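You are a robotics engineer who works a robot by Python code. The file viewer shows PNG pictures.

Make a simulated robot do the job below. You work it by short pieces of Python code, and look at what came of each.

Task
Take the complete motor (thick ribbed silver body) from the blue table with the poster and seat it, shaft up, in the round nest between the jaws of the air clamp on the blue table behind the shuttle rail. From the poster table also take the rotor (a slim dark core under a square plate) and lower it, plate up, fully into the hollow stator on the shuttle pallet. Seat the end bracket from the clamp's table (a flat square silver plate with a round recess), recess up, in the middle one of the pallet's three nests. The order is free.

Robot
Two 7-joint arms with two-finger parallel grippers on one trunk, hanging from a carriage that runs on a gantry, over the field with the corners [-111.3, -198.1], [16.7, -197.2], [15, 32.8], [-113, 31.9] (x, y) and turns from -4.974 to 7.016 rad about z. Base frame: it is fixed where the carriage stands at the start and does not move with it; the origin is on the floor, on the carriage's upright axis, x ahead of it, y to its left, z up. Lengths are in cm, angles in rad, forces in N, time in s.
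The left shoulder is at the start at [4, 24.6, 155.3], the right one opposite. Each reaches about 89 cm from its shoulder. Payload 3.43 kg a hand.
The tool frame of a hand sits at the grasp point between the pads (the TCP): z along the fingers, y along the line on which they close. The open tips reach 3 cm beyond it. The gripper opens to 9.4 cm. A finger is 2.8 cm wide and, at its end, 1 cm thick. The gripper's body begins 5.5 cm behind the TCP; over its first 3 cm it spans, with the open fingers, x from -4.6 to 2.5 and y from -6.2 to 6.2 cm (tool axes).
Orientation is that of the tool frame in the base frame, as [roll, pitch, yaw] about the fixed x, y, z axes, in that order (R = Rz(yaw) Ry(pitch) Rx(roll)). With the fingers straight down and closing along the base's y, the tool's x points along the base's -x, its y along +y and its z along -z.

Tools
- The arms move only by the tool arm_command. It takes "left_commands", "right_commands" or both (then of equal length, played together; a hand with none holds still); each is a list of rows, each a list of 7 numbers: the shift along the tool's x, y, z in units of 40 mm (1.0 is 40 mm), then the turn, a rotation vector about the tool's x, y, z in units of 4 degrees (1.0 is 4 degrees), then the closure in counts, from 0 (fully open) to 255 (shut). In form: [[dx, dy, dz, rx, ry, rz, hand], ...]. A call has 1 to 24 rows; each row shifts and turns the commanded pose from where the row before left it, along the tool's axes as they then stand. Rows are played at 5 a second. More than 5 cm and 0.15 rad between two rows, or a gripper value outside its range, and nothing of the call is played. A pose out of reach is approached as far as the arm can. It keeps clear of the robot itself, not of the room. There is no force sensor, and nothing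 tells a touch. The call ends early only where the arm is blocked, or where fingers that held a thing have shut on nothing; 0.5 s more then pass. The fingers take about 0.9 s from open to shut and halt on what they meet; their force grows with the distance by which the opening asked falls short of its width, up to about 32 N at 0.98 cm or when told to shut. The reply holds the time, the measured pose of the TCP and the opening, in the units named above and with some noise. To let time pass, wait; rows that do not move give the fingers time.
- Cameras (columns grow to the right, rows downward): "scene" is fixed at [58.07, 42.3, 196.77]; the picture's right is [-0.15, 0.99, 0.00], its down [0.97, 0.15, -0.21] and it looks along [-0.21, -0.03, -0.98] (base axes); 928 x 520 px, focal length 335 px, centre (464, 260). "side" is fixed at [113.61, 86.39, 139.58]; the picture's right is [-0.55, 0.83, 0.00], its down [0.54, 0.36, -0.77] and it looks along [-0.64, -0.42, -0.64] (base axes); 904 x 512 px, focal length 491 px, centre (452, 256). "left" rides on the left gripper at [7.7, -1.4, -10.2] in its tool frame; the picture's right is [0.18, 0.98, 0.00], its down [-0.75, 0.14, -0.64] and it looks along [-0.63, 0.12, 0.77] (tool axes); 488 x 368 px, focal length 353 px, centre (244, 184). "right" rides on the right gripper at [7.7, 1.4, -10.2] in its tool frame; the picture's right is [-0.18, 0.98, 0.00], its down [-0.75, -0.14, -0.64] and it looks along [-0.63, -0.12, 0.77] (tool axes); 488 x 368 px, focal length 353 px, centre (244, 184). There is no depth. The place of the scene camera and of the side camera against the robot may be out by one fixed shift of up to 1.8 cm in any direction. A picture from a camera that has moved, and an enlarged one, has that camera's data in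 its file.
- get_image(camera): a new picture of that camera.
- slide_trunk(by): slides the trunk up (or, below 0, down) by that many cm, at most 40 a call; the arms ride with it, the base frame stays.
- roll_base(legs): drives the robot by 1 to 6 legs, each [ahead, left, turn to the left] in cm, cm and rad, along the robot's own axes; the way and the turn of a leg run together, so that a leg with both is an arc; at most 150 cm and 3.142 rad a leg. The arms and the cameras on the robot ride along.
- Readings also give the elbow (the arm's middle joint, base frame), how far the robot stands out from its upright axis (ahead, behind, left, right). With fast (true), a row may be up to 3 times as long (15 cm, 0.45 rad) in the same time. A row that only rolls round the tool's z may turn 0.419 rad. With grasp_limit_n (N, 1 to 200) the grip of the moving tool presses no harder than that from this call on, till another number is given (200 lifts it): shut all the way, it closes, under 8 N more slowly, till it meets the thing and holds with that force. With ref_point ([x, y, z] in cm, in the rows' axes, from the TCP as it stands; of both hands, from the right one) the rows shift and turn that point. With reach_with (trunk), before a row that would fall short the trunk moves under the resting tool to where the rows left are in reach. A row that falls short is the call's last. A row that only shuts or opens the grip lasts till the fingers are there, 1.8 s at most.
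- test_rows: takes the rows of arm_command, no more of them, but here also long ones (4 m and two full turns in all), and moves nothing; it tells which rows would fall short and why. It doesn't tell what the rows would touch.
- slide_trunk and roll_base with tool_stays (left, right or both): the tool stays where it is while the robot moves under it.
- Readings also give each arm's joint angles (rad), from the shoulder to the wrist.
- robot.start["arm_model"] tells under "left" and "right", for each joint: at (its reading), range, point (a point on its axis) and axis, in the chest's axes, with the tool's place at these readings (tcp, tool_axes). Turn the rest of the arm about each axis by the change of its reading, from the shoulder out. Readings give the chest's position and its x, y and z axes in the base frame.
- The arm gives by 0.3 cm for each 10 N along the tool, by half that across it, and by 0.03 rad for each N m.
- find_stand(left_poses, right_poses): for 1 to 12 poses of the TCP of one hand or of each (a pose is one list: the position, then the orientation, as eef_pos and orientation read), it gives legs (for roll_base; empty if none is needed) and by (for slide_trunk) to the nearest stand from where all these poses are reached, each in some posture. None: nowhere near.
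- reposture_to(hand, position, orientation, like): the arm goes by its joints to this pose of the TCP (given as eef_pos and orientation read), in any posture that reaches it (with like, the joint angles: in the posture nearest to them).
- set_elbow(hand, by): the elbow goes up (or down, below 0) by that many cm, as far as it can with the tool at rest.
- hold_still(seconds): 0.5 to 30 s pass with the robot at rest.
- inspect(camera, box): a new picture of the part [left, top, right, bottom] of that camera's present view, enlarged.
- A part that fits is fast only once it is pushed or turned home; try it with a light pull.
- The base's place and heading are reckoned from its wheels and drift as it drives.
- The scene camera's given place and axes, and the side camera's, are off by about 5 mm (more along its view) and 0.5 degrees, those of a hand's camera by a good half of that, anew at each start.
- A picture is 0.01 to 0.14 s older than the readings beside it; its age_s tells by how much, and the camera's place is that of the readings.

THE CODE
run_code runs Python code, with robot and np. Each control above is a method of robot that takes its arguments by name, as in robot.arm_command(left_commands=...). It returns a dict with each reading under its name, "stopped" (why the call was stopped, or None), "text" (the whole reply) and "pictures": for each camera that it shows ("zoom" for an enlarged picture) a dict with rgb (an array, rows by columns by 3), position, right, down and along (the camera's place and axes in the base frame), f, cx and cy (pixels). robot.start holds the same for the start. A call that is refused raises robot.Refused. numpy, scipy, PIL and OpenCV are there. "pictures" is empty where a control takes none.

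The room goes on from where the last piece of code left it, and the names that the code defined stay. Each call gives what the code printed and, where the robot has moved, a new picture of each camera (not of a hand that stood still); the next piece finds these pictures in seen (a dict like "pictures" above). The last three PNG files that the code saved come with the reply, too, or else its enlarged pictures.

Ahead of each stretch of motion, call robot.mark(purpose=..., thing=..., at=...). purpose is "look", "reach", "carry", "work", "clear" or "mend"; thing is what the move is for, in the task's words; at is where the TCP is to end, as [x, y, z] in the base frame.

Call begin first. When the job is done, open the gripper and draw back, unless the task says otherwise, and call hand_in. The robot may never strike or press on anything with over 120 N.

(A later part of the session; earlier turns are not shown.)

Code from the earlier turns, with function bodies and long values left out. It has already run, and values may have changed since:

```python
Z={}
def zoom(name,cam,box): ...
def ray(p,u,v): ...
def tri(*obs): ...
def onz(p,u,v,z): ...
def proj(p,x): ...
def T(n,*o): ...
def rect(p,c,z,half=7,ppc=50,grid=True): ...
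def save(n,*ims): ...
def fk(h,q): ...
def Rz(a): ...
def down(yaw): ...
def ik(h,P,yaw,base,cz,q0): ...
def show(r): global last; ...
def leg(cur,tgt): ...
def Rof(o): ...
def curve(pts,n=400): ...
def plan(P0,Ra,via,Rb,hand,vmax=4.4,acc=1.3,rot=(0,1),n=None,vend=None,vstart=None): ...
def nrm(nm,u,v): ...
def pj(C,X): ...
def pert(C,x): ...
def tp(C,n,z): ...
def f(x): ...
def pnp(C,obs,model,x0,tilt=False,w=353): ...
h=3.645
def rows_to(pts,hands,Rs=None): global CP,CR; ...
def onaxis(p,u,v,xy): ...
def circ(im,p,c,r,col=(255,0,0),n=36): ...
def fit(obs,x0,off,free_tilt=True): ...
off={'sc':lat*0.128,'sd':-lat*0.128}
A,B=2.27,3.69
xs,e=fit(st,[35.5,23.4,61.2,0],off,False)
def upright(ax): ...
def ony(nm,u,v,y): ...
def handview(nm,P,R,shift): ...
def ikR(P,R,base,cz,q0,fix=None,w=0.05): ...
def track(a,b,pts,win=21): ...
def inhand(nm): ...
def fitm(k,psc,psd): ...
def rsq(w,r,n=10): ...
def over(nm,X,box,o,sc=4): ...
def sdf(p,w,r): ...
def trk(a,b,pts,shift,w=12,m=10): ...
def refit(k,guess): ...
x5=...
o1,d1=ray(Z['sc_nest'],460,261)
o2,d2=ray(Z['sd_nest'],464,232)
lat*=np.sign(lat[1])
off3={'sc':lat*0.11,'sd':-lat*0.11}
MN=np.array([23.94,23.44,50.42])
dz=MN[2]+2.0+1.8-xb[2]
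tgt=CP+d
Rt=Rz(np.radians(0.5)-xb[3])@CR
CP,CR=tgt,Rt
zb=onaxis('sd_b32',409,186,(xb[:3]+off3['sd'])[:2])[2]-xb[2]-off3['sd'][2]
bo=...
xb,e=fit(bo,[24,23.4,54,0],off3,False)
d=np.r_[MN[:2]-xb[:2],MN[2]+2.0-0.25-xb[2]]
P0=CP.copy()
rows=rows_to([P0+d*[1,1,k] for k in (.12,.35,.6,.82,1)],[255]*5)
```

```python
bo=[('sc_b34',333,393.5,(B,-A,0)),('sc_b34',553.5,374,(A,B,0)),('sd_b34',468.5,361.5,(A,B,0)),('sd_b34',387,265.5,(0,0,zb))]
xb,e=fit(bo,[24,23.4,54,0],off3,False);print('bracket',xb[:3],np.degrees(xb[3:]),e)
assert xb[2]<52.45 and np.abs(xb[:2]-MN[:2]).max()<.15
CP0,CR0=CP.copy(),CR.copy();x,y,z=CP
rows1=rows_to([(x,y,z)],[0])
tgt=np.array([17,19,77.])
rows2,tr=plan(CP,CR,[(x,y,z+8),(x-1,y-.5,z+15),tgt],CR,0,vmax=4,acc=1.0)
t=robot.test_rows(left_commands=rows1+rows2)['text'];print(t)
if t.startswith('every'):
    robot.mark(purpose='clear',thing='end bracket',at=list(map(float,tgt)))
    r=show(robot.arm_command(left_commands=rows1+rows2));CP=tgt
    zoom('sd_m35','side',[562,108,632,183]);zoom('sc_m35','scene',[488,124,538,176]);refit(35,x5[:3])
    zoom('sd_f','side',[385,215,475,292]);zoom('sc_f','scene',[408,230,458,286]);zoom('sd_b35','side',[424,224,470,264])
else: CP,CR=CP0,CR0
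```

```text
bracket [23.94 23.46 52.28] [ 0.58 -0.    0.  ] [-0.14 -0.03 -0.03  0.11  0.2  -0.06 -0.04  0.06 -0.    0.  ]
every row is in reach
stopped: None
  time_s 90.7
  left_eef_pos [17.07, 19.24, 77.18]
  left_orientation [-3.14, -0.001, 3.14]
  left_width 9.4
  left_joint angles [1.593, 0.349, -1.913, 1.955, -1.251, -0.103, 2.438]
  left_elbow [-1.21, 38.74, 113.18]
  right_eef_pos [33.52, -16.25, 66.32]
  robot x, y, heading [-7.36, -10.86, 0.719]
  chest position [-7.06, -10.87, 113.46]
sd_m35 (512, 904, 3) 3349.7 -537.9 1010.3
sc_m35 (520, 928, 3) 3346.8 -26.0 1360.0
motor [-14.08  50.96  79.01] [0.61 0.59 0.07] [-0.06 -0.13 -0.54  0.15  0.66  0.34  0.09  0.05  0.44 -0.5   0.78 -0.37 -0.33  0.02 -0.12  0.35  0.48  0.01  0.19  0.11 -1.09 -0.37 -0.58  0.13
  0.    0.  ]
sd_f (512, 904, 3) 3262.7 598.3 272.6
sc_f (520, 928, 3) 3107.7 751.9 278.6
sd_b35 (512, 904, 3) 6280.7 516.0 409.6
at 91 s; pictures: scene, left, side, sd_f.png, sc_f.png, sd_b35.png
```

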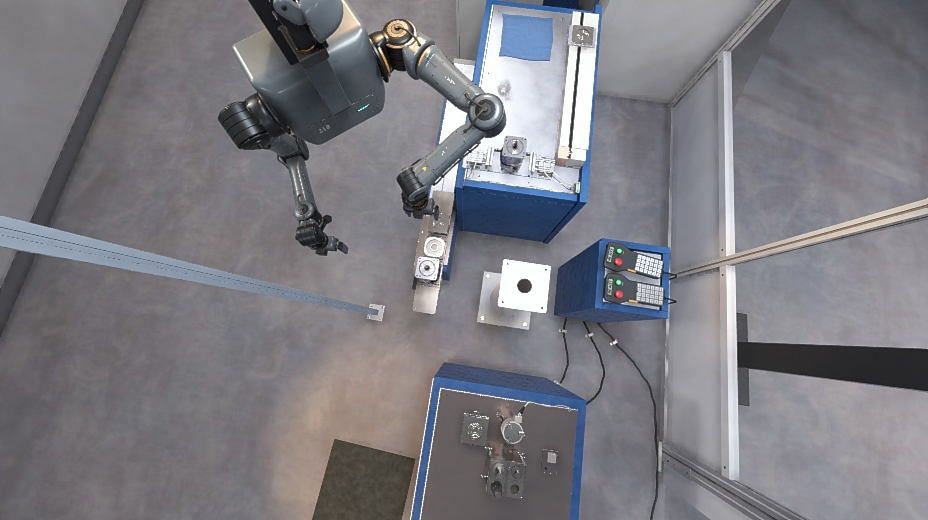

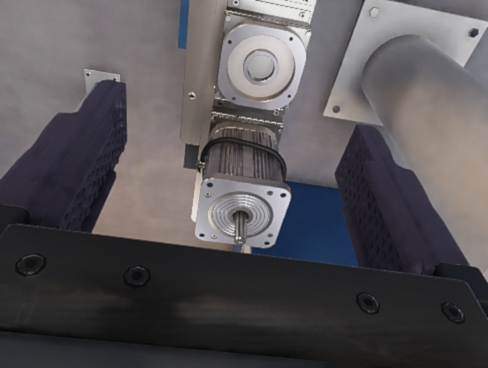

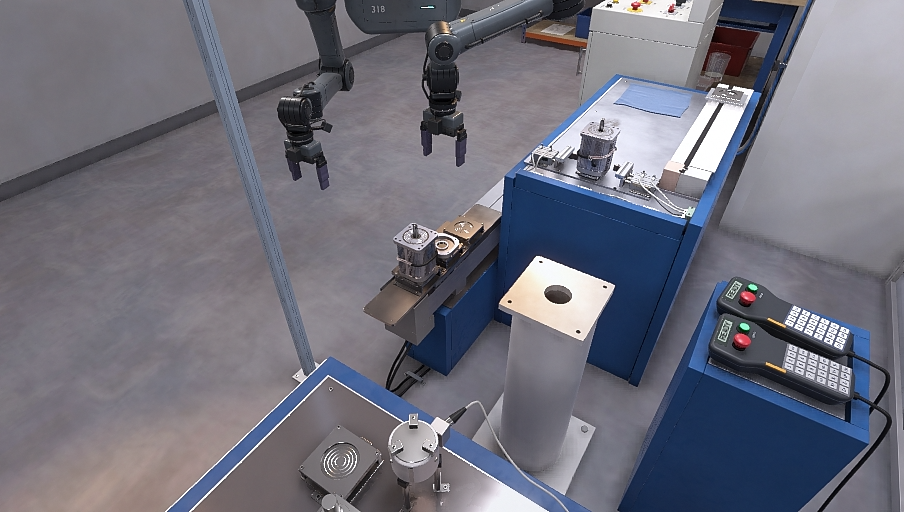

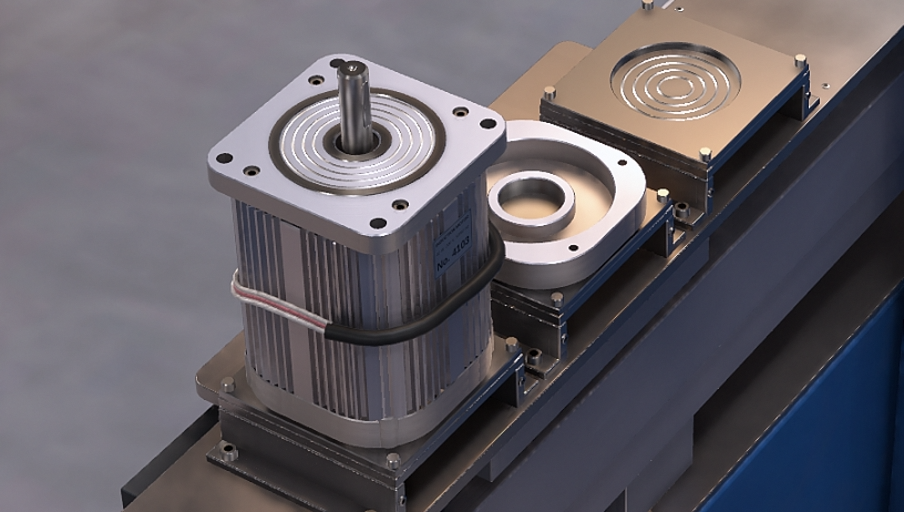

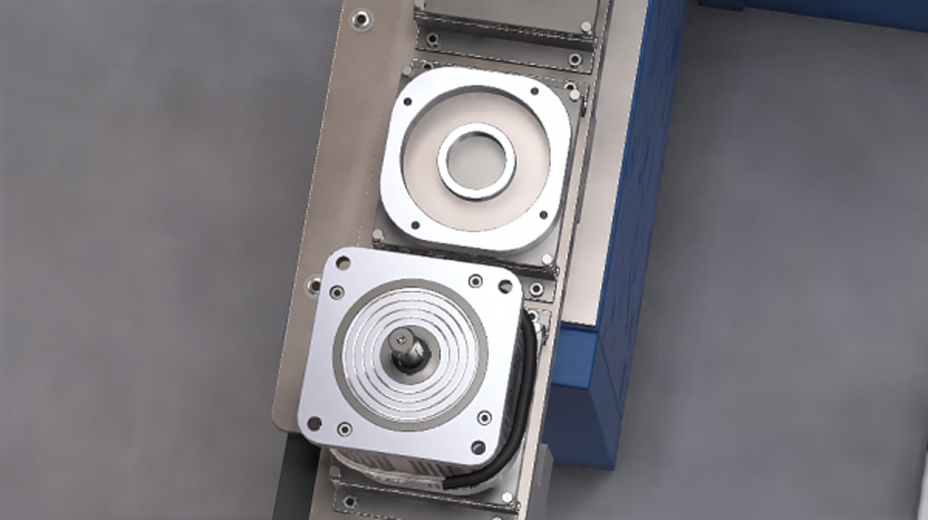

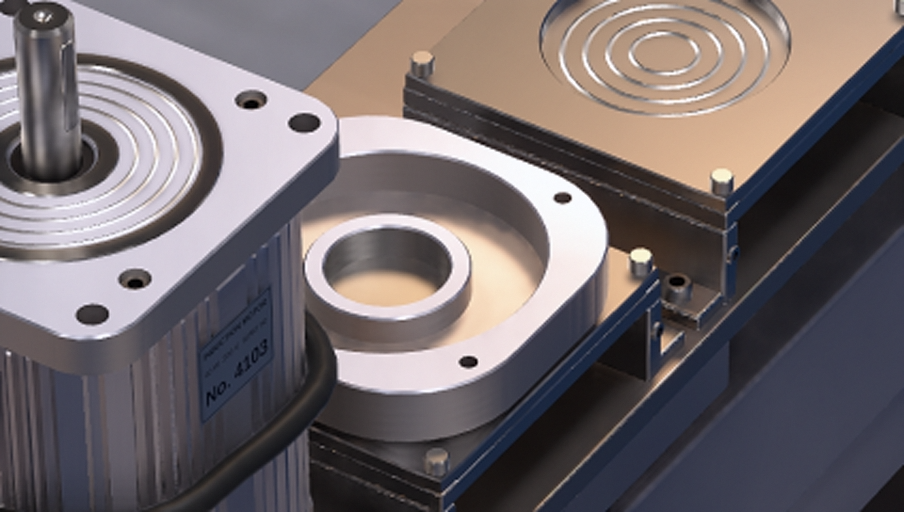

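```python
ro=[('sc_f',343.5,263,(-h,-h,0)),('sc_f',505.5,286.5,(-h,h,0)),('sc_f',478.5,448,(h,h,0)),('sc_f',314.5,424,(h,-h,0)),('sc_f',401.5,340,(0,0,3.5)),('sd_f',224,158,(h,-h,0)),('sd_f',378,222.5,(h,h,0)),('sd_f',488,123.5,(-h,h,0)),('sd_f',352.5,68,(0,0,3.5))]
x,e=fit(ro,[35.5,23.4,62,0],off);print('rotor',x[:3],np.degrees(x[3:]),'stator',xs[:3])
bo=[('sc_f',408,101.5,(-A,-B,0)),('sc_f',534.5,91,(-B,A,0)),('sc_f',543.5,215,(A,B,0)),('sc_f',415.5,225.5,(B,-A,0)),('sd_b35',468.5,361.5,(A,B,0)),('sd_b35',562.5,198,(-B,A,0)),('sd_b35',387,265.5,(0,0,zb))]
x,e=fit(bo,[24,23.4,52,0],off3);print('bracket',x[:3],np.degrees(x[3:]),'nest',MN)
zoom('sc_end','scene',[465,60,575,190]);zoom('sd_end','side',[520,85,700,200])
```

```text
rotor [35.57 23.49 62.42] [0.47 0.27 0.03] stator [35.56 23.45 61.2 ]
bracket [23.92 23.46 52.27] [0.24 0.18 0.28] nest [23.94 23.44 50.42]
sc_end (520, 928, 3) 1338.7 240.0 800.0
sd_end (512, 904, 3) 2184.6 -251.4 761.3
at 91 s; pictures: sc_end.png, sd_end.png
```

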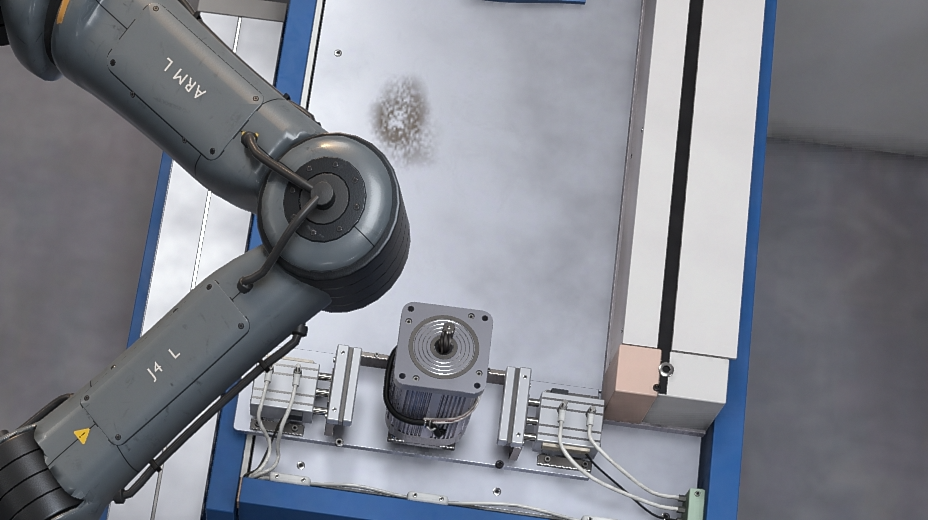

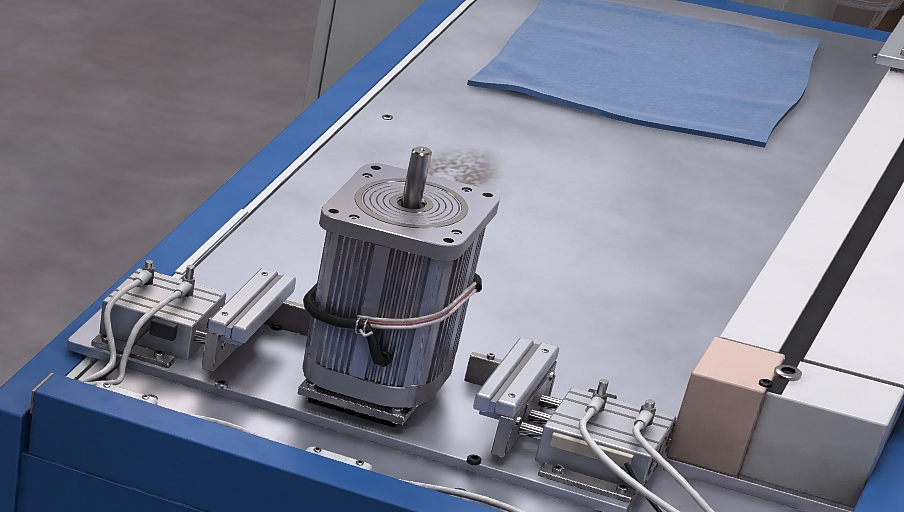

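Request:
hand_in()

```text
Handed in.
```

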